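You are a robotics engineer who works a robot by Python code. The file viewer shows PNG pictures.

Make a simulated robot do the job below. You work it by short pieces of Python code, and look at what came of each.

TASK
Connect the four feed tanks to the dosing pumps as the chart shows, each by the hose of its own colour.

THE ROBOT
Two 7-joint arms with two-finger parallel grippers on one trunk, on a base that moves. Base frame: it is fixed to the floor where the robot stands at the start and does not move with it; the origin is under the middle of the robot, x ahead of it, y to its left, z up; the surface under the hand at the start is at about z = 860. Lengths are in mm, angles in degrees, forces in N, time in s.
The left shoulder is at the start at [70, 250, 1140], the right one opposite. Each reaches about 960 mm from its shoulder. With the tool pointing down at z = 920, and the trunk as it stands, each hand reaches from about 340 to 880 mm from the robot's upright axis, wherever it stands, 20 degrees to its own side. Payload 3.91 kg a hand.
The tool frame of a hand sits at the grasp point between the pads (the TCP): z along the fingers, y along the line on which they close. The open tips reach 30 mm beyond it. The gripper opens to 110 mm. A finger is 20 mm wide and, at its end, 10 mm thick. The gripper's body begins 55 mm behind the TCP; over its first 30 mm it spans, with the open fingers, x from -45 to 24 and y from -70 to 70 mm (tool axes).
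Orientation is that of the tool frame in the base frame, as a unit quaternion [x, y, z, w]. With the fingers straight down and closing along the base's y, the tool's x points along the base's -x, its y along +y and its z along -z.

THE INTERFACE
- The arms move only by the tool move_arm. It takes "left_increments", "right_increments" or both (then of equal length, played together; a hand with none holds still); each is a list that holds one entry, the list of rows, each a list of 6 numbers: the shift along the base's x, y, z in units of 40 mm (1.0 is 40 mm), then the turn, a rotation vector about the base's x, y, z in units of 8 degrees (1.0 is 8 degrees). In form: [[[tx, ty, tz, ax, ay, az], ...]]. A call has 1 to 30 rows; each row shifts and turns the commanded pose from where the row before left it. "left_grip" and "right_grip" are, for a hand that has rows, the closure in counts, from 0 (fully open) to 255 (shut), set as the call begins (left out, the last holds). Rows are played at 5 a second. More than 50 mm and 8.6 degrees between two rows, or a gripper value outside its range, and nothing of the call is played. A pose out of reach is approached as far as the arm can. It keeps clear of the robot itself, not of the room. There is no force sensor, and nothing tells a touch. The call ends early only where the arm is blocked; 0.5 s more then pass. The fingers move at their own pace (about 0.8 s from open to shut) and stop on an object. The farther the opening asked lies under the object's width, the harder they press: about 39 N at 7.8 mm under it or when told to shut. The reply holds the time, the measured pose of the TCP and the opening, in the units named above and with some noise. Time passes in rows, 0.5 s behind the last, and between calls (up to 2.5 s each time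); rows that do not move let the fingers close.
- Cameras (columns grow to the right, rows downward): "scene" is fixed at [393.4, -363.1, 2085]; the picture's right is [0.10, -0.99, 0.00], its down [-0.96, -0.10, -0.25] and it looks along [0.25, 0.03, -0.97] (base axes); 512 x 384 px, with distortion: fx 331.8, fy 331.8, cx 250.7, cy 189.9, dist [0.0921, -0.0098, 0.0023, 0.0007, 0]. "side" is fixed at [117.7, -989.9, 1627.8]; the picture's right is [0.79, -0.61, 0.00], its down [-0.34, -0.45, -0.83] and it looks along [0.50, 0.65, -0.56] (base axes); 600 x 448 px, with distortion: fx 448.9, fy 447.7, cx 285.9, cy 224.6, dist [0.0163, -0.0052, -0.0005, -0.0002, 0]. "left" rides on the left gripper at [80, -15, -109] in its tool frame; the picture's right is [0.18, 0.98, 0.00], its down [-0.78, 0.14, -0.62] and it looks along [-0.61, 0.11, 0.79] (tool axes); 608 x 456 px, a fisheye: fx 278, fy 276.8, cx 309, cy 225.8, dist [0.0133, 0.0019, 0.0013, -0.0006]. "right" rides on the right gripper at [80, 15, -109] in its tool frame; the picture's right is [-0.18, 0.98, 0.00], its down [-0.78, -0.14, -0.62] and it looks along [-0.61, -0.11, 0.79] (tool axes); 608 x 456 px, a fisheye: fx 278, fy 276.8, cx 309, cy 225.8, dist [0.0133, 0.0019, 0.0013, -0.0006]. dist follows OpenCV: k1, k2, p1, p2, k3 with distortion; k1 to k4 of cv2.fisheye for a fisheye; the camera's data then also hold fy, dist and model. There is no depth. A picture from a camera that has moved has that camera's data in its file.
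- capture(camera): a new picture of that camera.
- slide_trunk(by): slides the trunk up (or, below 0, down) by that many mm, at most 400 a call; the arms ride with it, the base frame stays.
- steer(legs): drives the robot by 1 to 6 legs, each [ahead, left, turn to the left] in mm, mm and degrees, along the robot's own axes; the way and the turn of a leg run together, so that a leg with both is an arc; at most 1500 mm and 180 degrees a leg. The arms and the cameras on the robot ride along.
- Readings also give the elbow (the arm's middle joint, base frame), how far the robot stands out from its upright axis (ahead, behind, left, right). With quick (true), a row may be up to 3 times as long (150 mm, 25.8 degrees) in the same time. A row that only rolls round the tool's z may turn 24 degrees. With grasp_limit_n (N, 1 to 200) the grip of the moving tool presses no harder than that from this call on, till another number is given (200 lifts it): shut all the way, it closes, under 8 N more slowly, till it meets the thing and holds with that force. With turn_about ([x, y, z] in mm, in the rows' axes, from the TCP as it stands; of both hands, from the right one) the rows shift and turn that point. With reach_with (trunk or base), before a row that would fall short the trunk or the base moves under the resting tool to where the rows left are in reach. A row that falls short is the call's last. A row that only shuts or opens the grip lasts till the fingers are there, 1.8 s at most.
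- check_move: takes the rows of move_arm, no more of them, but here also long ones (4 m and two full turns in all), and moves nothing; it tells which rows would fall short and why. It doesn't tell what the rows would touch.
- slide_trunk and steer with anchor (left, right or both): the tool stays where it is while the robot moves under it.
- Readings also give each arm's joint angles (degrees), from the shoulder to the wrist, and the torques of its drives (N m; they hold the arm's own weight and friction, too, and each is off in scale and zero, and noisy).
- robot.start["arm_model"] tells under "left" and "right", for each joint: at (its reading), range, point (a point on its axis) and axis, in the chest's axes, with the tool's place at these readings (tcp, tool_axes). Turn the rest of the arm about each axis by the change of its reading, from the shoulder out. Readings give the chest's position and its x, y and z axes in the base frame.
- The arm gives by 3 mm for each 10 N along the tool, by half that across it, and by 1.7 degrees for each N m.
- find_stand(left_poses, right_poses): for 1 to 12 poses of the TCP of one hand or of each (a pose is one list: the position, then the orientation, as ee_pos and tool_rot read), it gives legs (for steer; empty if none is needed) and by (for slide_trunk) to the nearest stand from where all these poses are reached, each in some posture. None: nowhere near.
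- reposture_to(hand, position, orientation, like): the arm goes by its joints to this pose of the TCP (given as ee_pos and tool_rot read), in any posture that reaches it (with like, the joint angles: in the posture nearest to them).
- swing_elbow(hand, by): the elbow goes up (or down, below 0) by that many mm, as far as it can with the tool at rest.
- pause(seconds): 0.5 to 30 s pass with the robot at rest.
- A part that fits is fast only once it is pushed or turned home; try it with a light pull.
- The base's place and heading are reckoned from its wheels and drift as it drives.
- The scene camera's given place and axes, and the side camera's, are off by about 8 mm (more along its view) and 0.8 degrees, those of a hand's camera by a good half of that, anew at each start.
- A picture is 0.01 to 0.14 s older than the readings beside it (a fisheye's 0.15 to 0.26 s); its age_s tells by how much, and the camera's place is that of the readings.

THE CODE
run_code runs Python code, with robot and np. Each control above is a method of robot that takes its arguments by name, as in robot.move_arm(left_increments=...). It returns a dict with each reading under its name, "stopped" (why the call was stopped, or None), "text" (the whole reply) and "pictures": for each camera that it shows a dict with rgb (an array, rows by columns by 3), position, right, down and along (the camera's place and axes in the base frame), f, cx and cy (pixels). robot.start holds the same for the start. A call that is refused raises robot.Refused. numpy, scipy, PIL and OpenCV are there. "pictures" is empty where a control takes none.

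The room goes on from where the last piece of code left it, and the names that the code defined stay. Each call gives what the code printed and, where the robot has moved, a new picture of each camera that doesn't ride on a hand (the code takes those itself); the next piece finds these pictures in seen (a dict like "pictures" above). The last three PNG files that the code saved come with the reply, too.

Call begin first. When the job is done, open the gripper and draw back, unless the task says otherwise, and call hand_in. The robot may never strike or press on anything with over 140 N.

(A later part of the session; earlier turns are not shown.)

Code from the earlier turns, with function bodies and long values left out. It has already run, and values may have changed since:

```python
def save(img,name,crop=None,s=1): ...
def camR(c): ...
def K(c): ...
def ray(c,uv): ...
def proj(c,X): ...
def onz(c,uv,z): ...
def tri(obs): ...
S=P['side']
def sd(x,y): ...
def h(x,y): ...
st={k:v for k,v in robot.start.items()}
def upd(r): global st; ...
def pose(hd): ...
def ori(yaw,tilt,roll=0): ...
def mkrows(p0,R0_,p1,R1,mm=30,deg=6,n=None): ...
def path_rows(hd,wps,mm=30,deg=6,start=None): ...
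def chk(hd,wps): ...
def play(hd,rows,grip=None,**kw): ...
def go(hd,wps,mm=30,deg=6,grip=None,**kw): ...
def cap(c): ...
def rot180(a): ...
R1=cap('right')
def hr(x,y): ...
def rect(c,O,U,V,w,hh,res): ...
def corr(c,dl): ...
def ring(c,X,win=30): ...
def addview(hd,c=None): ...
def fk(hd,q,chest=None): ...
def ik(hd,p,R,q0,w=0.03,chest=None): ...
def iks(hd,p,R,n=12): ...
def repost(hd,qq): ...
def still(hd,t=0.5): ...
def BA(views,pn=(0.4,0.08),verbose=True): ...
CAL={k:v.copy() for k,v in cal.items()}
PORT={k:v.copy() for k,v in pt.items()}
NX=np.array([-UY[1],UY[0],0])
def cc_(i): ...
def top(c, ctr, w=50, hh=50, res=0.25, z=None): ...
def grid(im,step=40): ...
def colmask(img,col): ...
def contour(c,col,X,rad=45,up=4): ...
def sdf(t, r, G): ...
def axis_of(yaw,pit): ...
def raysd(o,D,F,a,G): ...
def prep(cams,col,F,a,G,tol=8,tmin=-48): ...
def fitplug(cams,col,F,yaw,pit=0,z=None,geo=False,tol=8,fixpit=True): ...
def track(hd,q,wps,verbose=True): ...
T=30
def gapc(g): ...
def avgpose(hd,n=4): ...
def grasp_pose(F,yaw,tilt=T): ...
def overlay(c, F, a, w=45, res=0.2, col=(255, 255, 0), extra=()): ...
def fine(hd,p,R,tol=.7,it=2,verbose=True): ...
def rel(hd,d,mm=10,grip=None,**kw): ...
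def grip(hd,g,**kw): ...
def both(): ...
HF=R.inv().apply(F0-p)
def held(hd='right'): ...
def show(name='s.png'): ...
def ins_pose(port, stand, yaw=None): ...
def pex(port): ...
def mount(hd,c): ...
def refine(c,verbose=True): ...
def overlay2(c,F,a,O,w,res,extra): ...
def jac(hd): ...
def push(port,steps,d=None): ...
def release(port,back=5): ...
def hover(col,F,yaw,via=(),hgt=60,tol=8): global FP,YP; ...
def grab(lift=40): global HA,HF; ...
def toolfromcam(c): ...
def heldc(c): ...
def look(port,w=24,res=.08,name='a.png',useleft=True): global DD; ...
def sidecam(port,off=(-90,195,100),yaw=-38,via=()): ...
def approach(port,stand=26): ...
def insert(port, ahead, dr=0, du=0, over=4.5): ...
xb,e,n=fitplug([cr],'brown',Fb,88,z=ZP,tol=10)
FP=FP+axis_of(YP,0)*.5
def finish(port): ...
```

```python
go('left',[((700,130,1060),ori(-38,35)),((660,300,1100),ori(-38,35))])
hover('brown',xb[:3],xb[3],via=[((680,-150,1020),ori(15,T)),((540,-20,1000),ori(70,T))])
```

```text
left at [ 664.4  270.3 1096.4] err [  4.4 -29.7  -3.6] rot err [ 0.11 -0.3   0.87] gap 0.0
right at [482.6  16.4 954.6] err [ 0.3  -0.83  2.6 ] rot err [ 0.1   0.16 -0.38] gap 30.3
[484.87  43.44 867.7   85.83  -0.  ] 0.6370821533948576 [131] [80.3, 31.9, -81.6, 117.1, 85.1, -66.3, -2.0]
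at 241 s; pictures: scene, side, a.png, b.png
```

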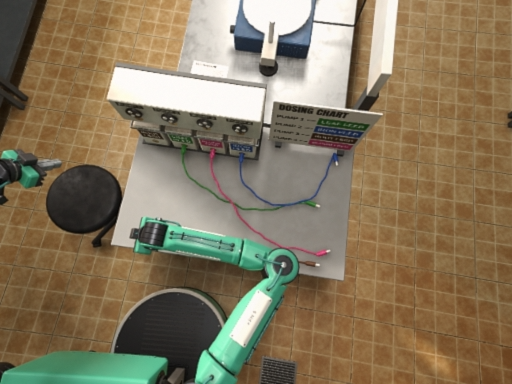

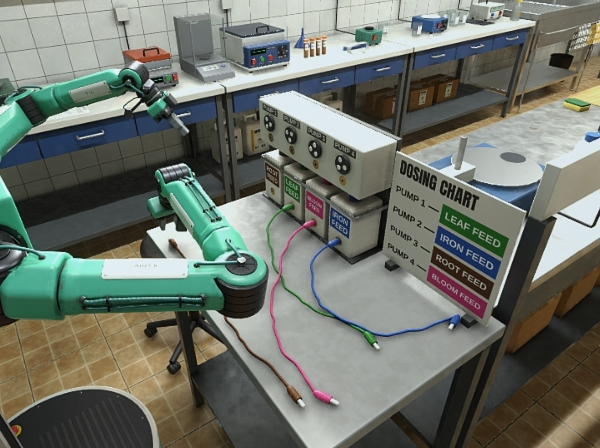

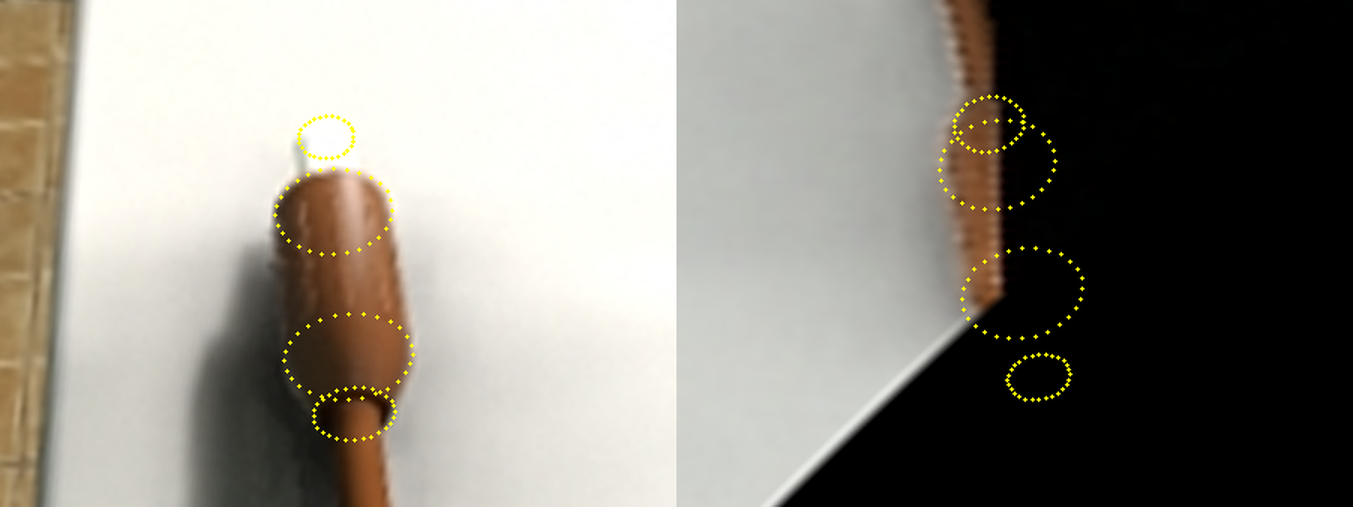

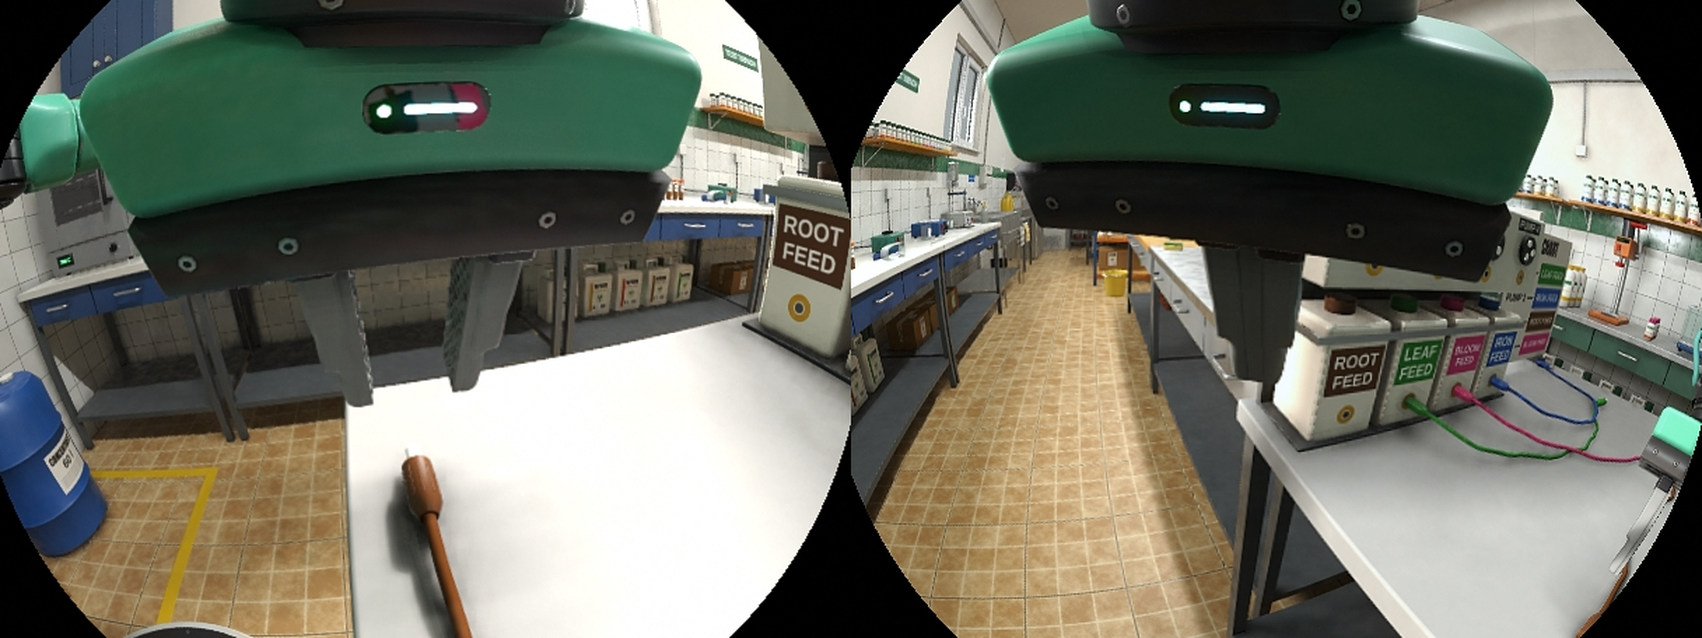

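```python
FP=FP+axis_of(YP,0)*.5
grab(); HF[1]=0
w=[((580,60,950),ori(95,T)),((700,70,960),ori(80,T))]
print(chk('right',w))
go('right',w,mm=20,deg=5); still('right'); show()
```

```text
right at [481.5  14.9 908.6] err [-1.37 -1.11  1.6 ] rot err [0.11 0.32 0.14] gap 30.3
  fine right [483.   16.2 906.9] left over [-0.13 -0.19  0.1 ] [-0.1  -0.16 -0.1 ] it 1
  fine right [483.4  16.  891.9] left over [-0.53  0.01  0.1 ] [ 0.25  0.47 -0.01] it 2
gap 14.4
HF [-12.31   0.5   35.04]
gap 14.4
every row is in reach
right at [698.3  68.7 960.8] err [-1.7 -1.3  0.8] rot err [-0.03  0.01 -0.08] gap 14.4
at 253 s; pictures: scene, side, a.png, s.png
```

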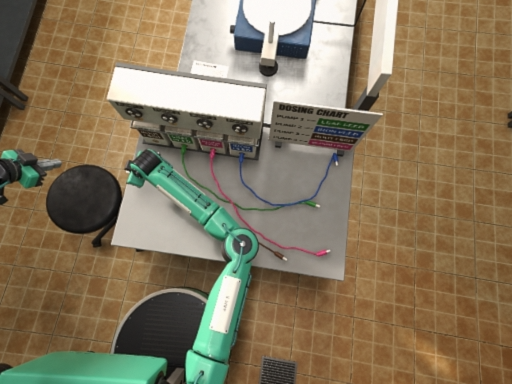

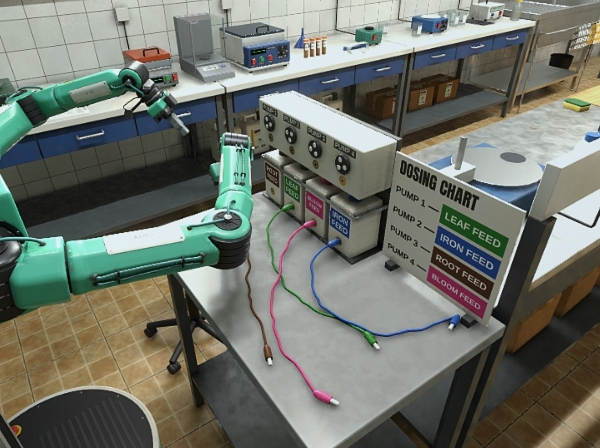

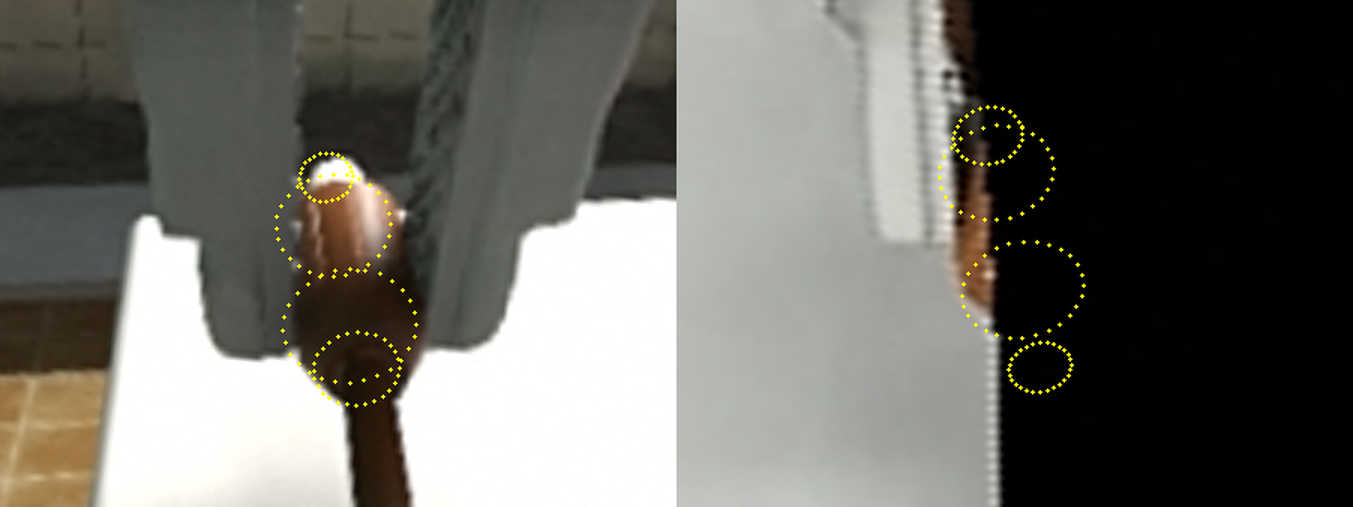

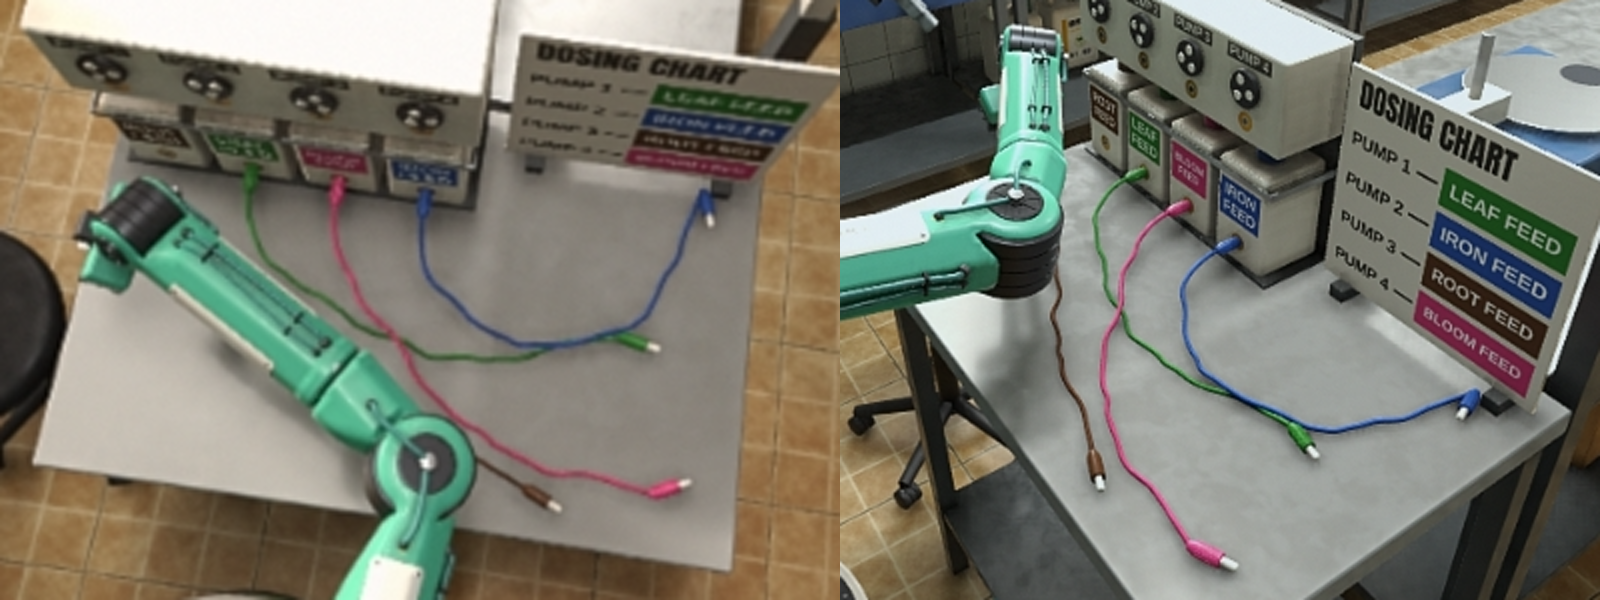

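```python
p,R=ins_pose('root',50)
w=[((745,60,970),ori(35,T)),(p+[0,0,30],R)]
print(chk('right',w))
go('right',w,mm=20,deg=5)
approach('root'); sidecam('root',off=(-85,205,100),yaw=-33)
cr,cl=look('root'); show()
```

```text
every row is in reach
right at [767.7  44.2 953.8] err [ 0.55  0.29 -2.61] rot err [ 0.02 -0.52 -0.11] gap 14.4
right at [774.1  43.4 926.5] err [-2.04  0.05  0.09] rot err [-0.21  0.1  -0.05] gap 14.4
left at [757.7 248.1 998. ] err [-2.48  4.05 -4.22] rot err [0.07 0.3  0.23] gap 0.0
refine ['p3'] [ 0.34  0.29  0.06 -0.03  0.05 -0.1 ] res 0.015419651963924252
refine ['p2'] [ 0.18  0.21  0.07 -0.05  0.06 -0.06] res 0.013897168487318368
by readings (ahead,right,up) -24.2 0.3 -0.0 gap 14.4
TIP by camera (ahead,right,up) [-9.23  0.14 -0.75] axis right/up deg [ 0.11 -0.15]
at 262 s; pictures: scene, side, a.png, s.png
```

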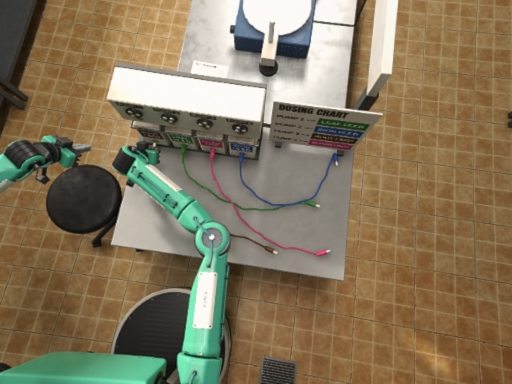

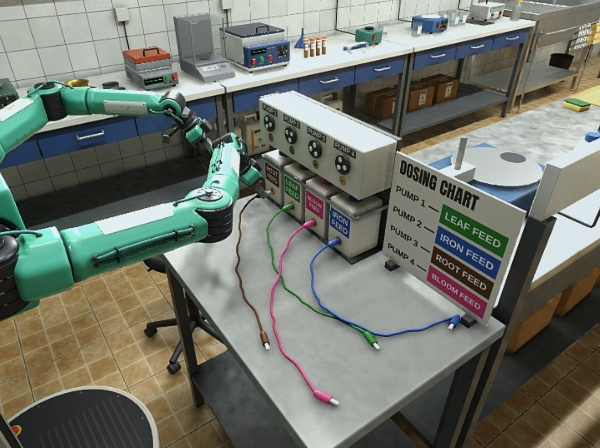

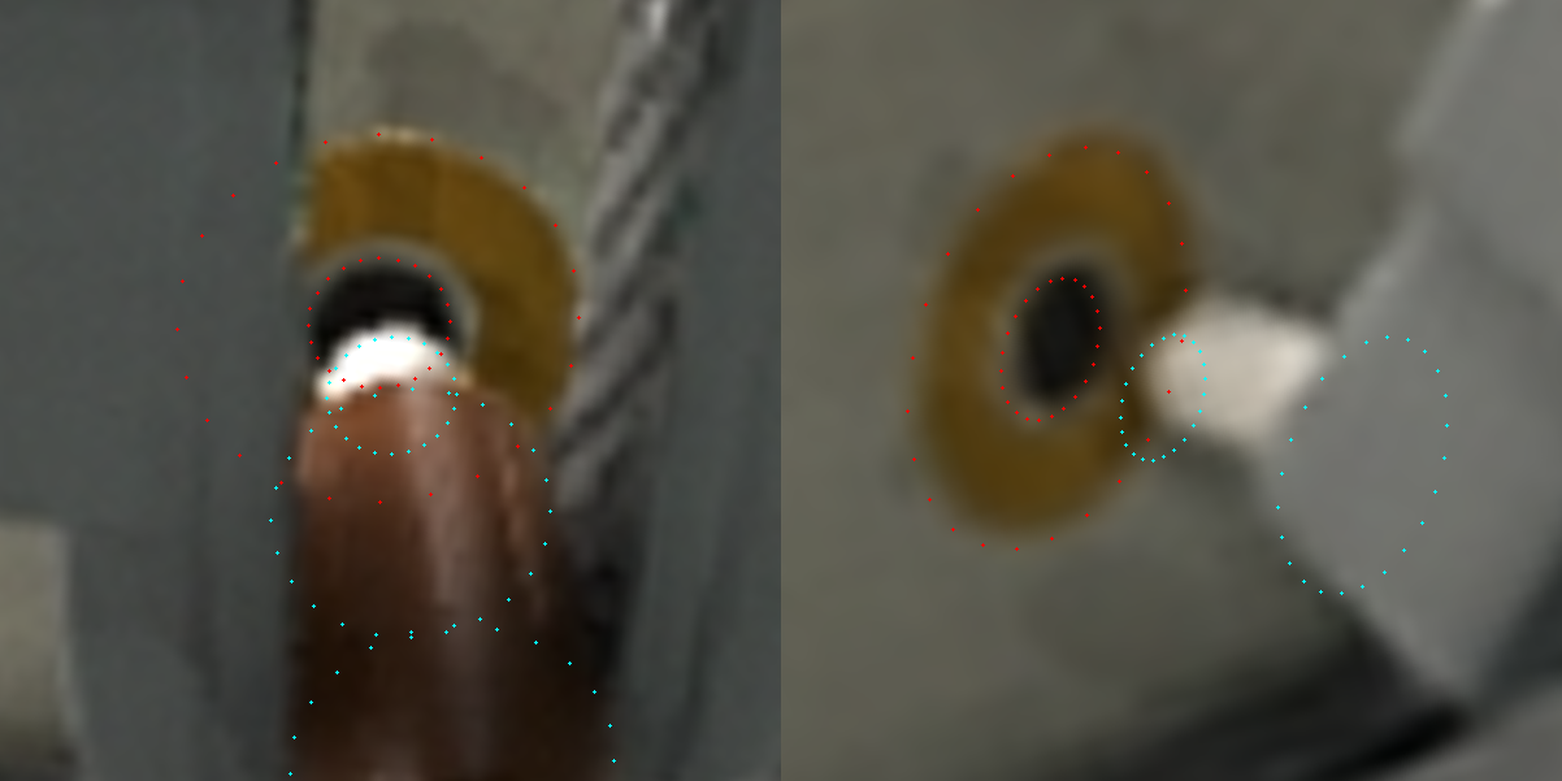

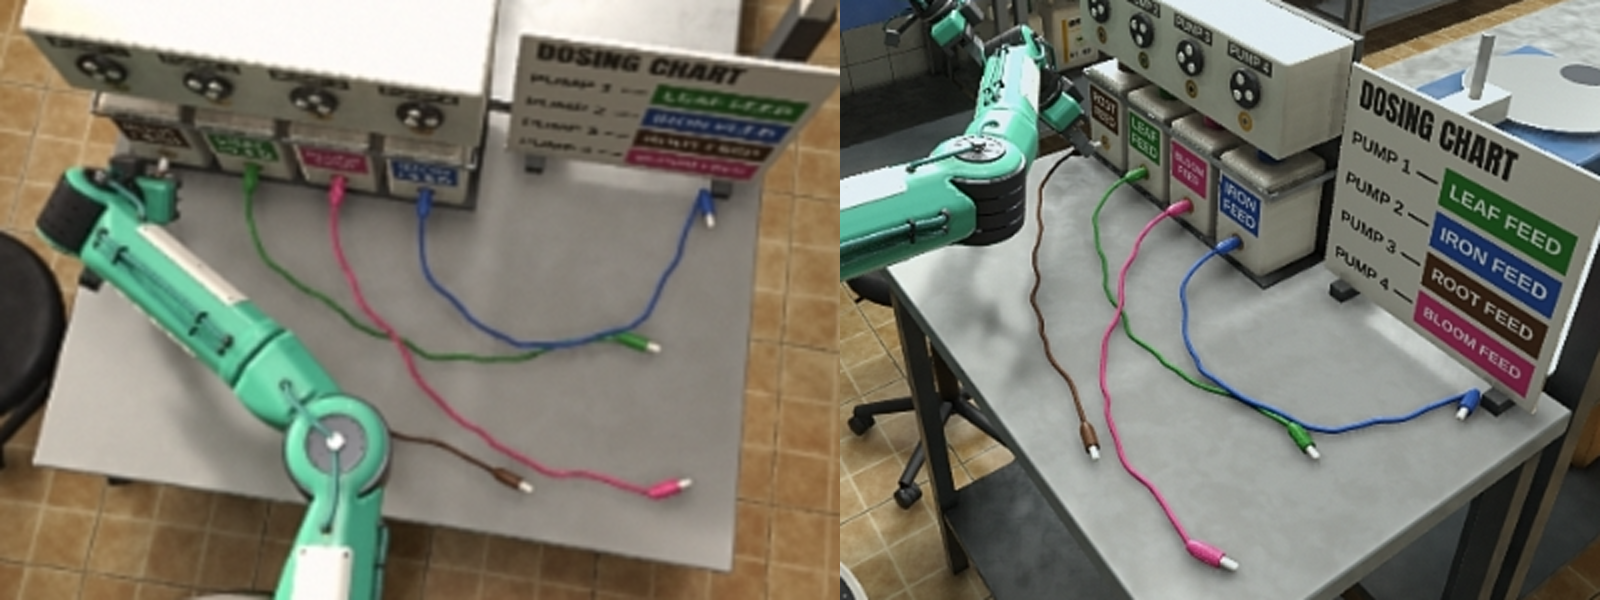

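```python
cr,cl=insert('root',DD[0]-.7,0,-.3)
```

```text
cmd -16.0  plug -13.7 -1.2 0.3  force -0 1 1 gap 14.4
cmd -13.0  plug -11.0 0.4 0.6  force 2 -2 1 gap 14.4
cmd -10.0  plug -11.4 1.1 -0.5  force 3 -1 4 gap 14.4
cmd -7.0  plug -5.8 0.6 -1.2  force 4 -3 2 gap 14.4
cmd -4.5  plug -4.4 0.8 -1.8  force 8 -3 2 gap 14.4
cmd -2.0  plug -3.3 1.4 -1.2  force 9 -4 6 gap 14.4
cmd 0.0  plug -0.4 -0.2 -0.5  force 9 -4 3 gap 14.4
cmd 2.0  plug 1.3 0.1 -1.1  force 10 -5 3 gap 14.4
cmd 4.5  plug 1.3 0.0 -1.1  force 16 -6 4 gap 14.4
no rings
no rings
by readings (ahead,right,up) 1.3 0.0 -1.1 gap 14.4
TIP by camera (ahead,right,up) [17.01  1.11 -1.03] axis right/up deg [ 0.42 -1.07]
at 269 s; pictures: scene, side, a.png
```

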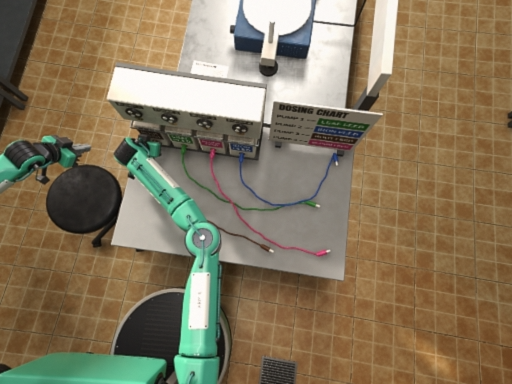

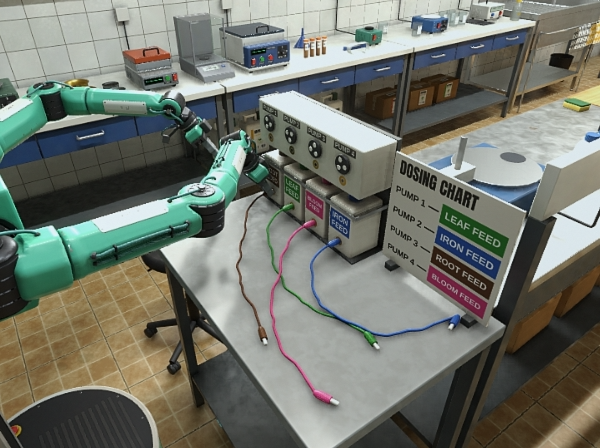

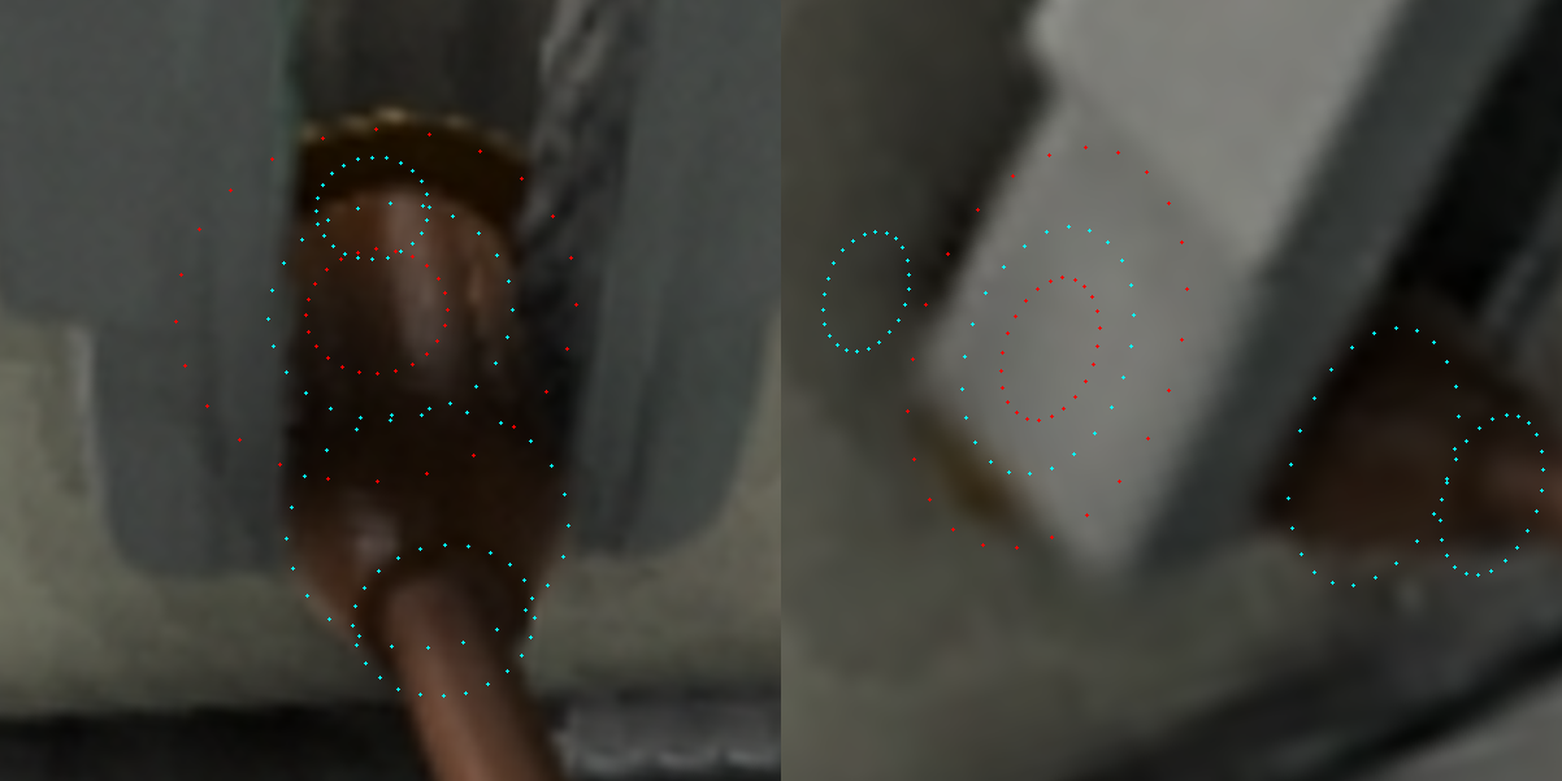

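```python
finish('root')
w=[((700,-50,1060),ori(-5,T)),((620,-400,1120),ori(-35,20))]
print(chk('right',w)); go('right',w,grip=gapc(60)); still('right')
cr=corr(cap('right'),CAL['right']); print(st['right_joint angles'])
save(rot180(cr['rgb']),'b.png',None,2)
save(grid(top(cr,(660,-500,864),260,260,.5),100),'s.png')
```

```text
cmd 2.0  plug 1.4 0.1 -0.9  force 6 -1 1 gap 14.4
cmd -1.0  plug 1.3 0.0 -1.1  force -4 1 1 gap 14.4
cmd -4.5  plug 1.4 0.1 -1.1  force -13 3 -0 gap 14.4
cmd -6.5  plug 1.4 0.1 -1.1  force -22 6 1 gap 14.4
cmd -8.0  plug 1.4 0.1 -1.2  force -25 6 1 gap 14.4
gap 32.4
refine ['p3', 'p4'] [ 0.33 -0.1   0.09  0.02 -0.03  0.01] res 0.0716995155368636
no rings
every row is in reach
right at [ 620.  -399.6 1120.9] err [0.  0.4 0.9] rot err [-0.19  0.01 -0.13] gap 60.2
[96.8, 58.4, -74.7, 99.3, 76.9, -104.8, 71.5]
at 281 s; pictures: scene, side, a.png, b.png, s.png
```

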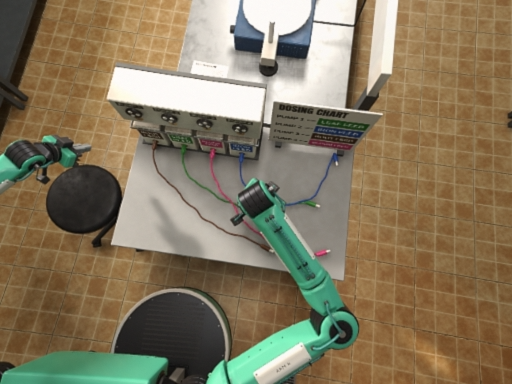

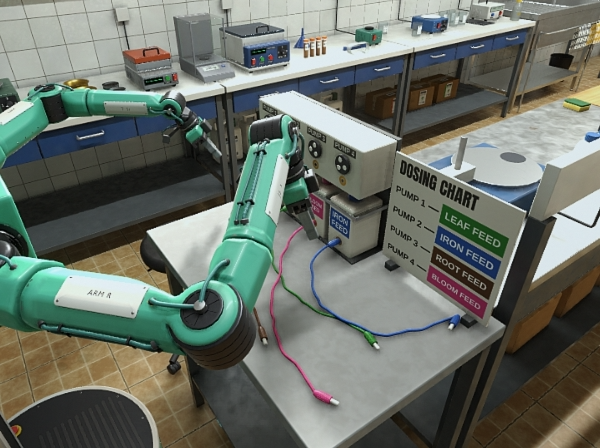

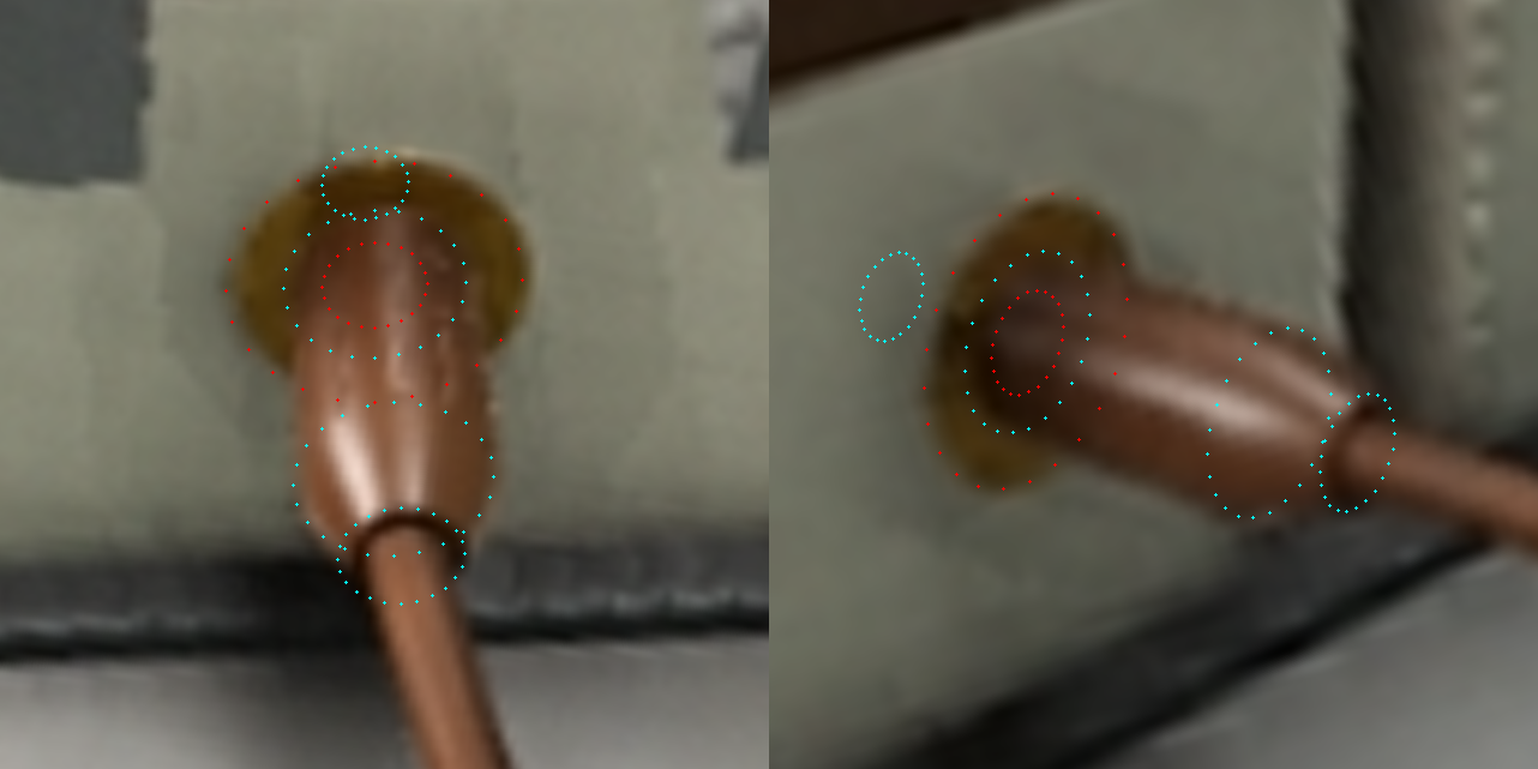

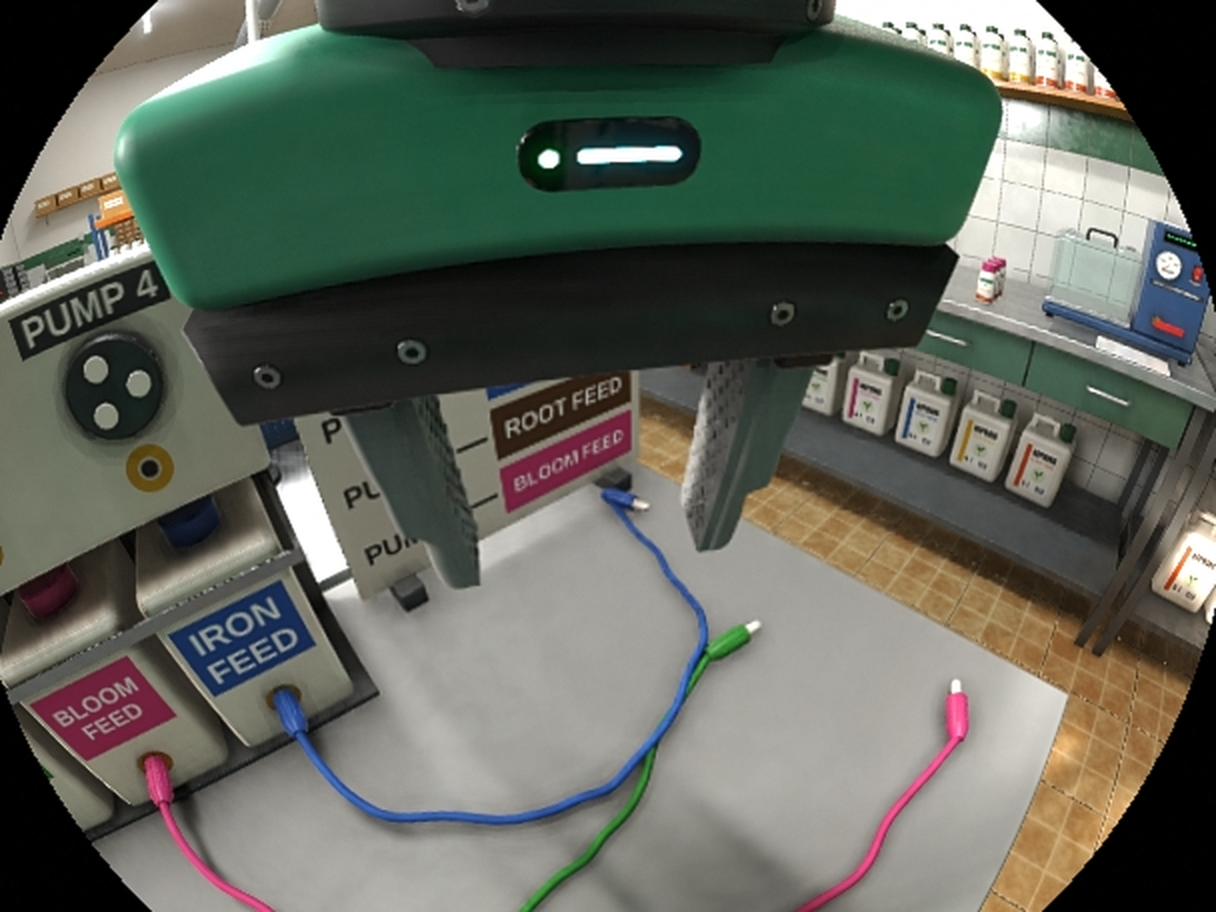

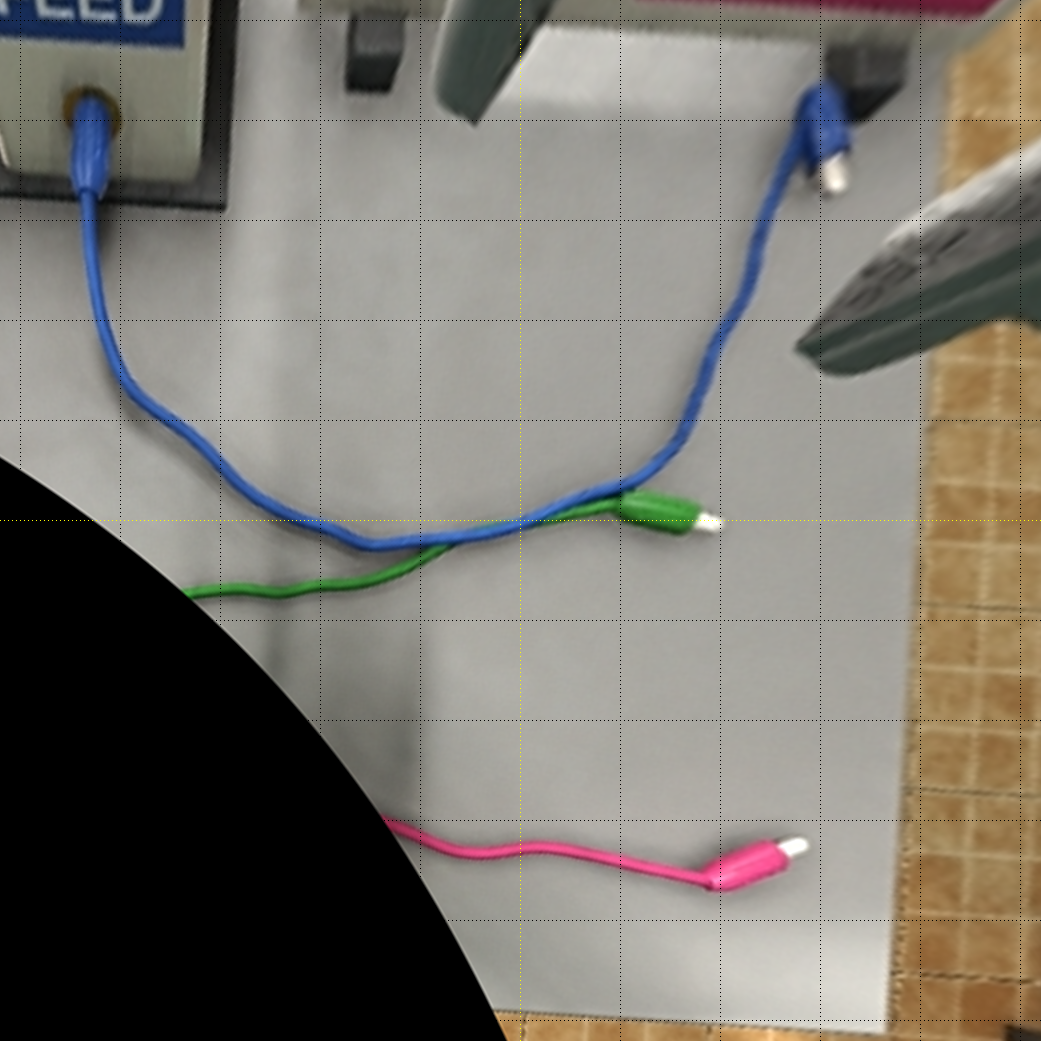

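```python
c1=corr(R1,CAL['right'])
print('chart BL',tri([(c1,hr(826,708)),(cr,hr(361,598))]),'BR',tri([(c1,hr(1138,617)),(cr,hr(638,448))]))
print('chart top', tri([(c1,hr(1080,283)),(S,sd(1160,424))]), tri([(c1,hr(1138,617)),(S,sd(1040,770))]))
def tp(u,v,ctr=(660,-500),w=260,res=.5): return np.array([ctr[0]+w-v*res,ctr[1]+w-u*res])
print(tp(750,280),tp(715,350),tp(775,190),tp(820,85))
PH=np.array([778.,-613.5,892]); RH=ori(-20,20)
w=[((720,-560,1020),ori(-20,20)),(PH+[-15,5,60],RH)]
print(chk('right',w+[(PH,RH)]))
go('right',w,grip=gapc(24)); still('right'); cr=corr(cap('right'),CAL['right']); print(st['right_joint angles'])
save(rot180(cr['rgb']),'b.png',None,1.5)
save(grid(top(cr,(800,-620,863),100,100,.25),40),'s.png')
```

```text
chart BL (array([ 903.89, -386.73,  877.  ]), [[0.4, 0.1], [-0.4, 0.0]]) BR (array([ 926.49, -755.55,  848.87]), [[-0.8, 0.1], [0.8, 0.0]])
chart top (array([ 885.88, -712.23, 1181.82]), [[1.9, 1.6], [0.2, 2.7]]) (array([ 894.85, -709.99,  870.23]), [[2.2, 2.5], [-0.9, 2.9]])
[ 780. -615.] [ 745.  -597.5] [ 825.  -627.5] [ 877.5 -650. ]
every row is in reach
right at [ 760.  -609.4  948.1] err [-3.  -0.9 -3.9] rot err [ 0.17 -0.03 -0.2 ] gap 24.2
[81.4, 52.6, -74.3, 51.9, 74.0, -74.4, 19.2]
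at 285 s; pictures: scene, side, b.png, s.png
```

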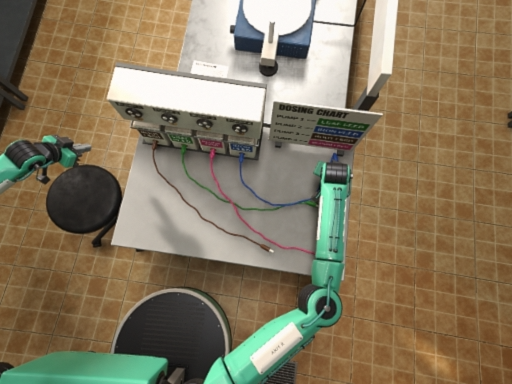

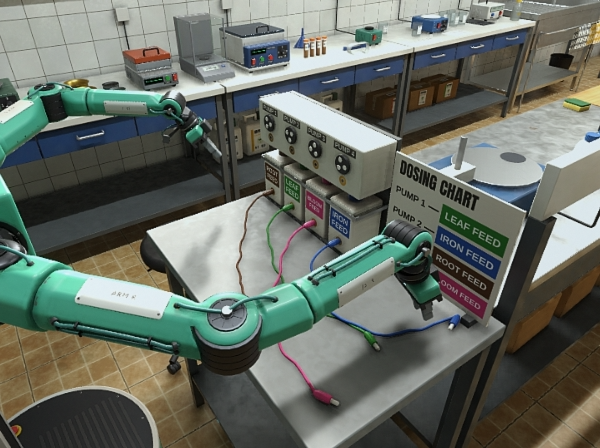

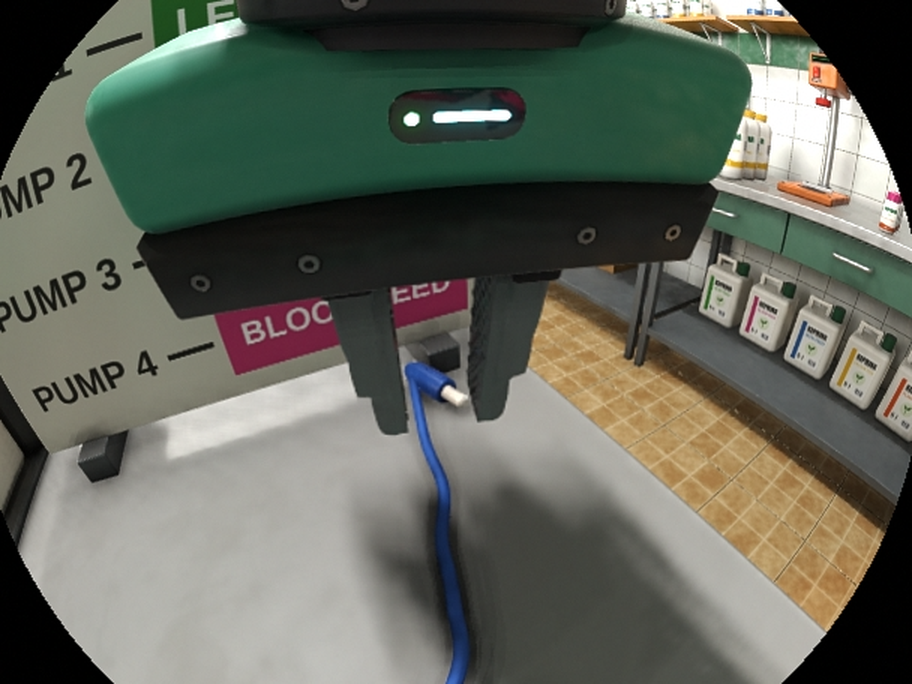

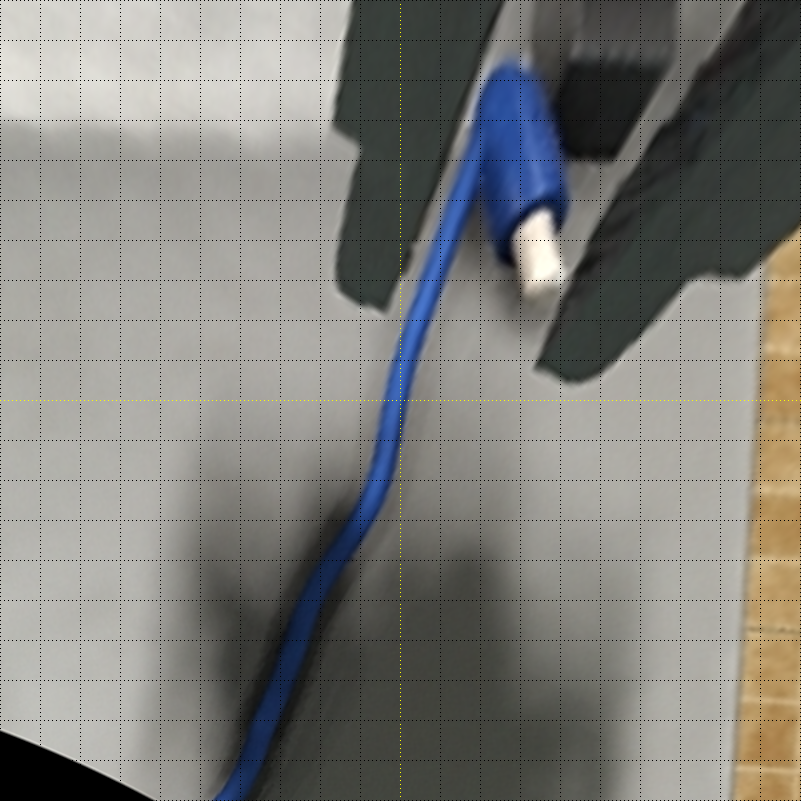

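```python
PH=np.array([794.,-618.5,892.]); RH=ori(-13,20)
go('right',[(PH+[0,0,15],RH)],mm=12); a,A=fine('right',PH+[0,0,15],RH,tol=1,it=1)
c=corr(cap('right'),CAL['right']); pc,Rc=toolfromcam(c); print(pc)
rel('right',PH-(a+pc)/2,mm=4); still('right'); c=corr(cap('right'),CAL['right']); print(toolfromcam(c)[0],pose('right')[0],st['right_joint torques'])
grip('right',gapc(4.0)); 
rel('right',(-4,2,12),mm=4); still('right'); print(st['right_finger_gap'])
cr=corr(cap('right'),CAL['right'])
save(np.hstack([rot180(c['rgb'])[130:400,170:450],rot180(cr['rgb'])[130:400,170:450]]),'b.png',None,2.7)
```

```text
right at [ 796.1 -617.   908.3] err [2.1 1.5 1.3] rot err [ 0.22  0.03 -0.14] gap 24.2
  fine right [ 794.  -617.9  907.4] left over [ 0.  -0.6 -0.4] [ 0.36  0.   -0.46] it 1
[ 793.45 -618.38  906.71]
[ 793.93 -618.89  892.04] [ 793.2 -617.9  891.4] [30.19, 2.8, 5.68, 1.85, -0.04, 0.24, 0.24]
gap 5.6
5.6
at 293 s; pictures: scene, side, b.png
```

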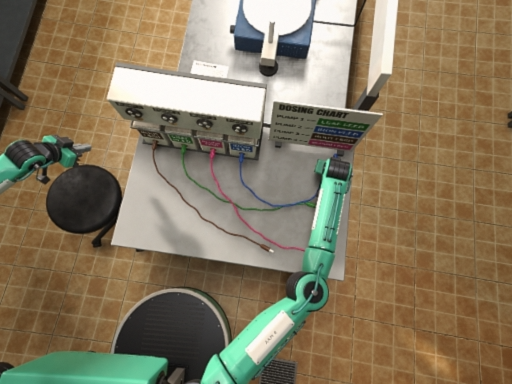

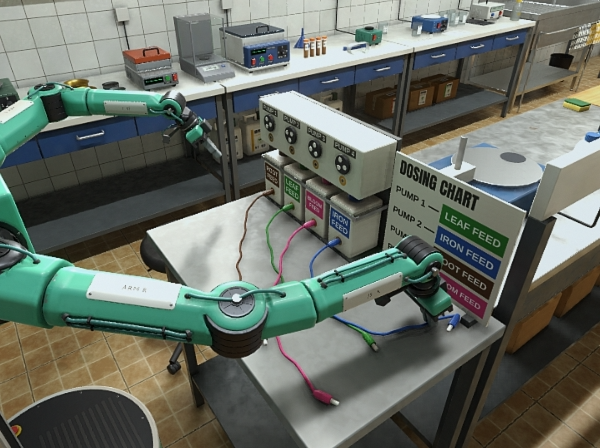

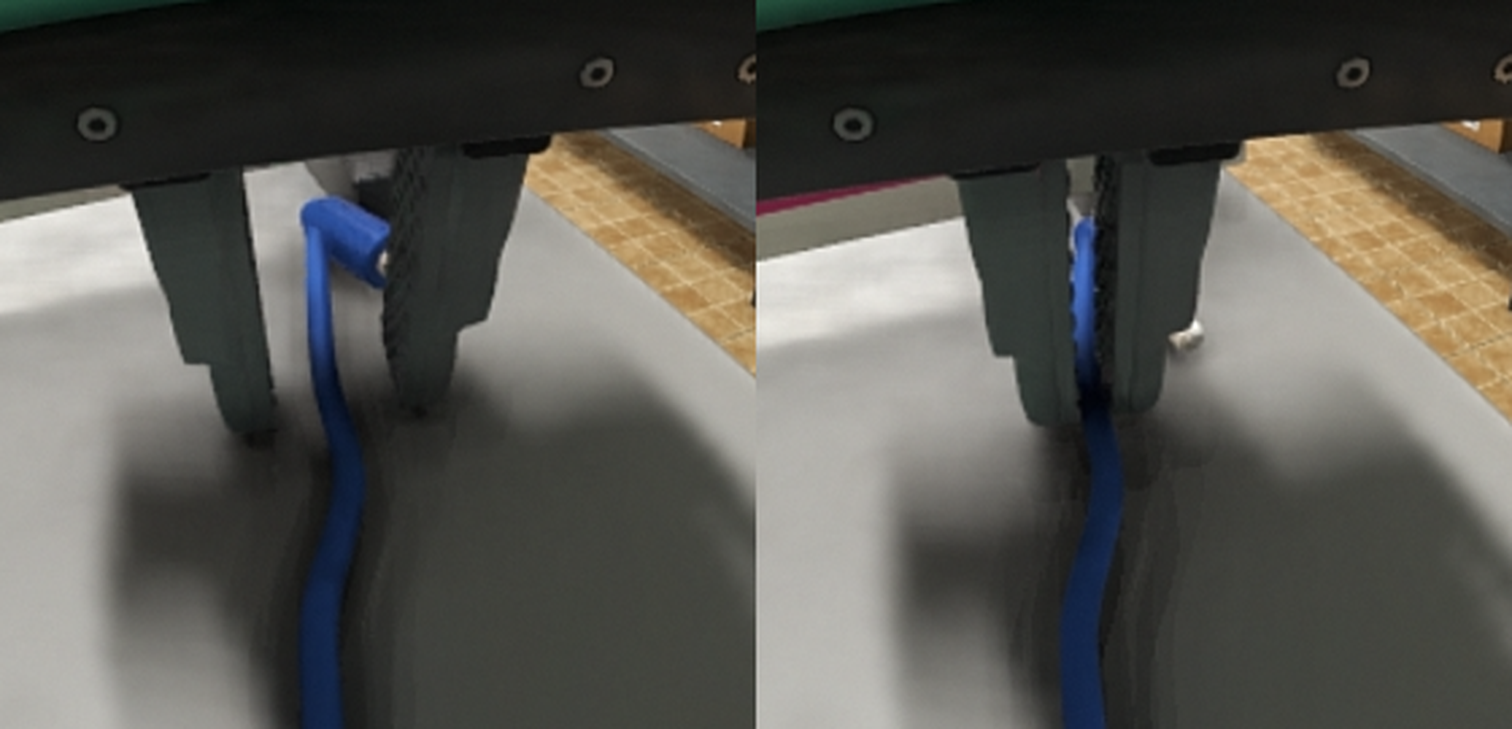

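```python
go('right',[((750,-590,912),ori(-22,20)),((705,-560,918),ori(-30,20))],mm=10,deg=3); still('right')
cr=corr(cap('right'),CAL['right'])
save(rot180(cr['rgb']),'b.png',None,1.5); show()
```

```text
right at [ 706.  -557.9  918.4] err [1.  2.1 0.4] rot err [ 0.28  0.12 -0.1 ] gap 5.6
at 297 s; pictures: scene, side, b.png, s.png
```

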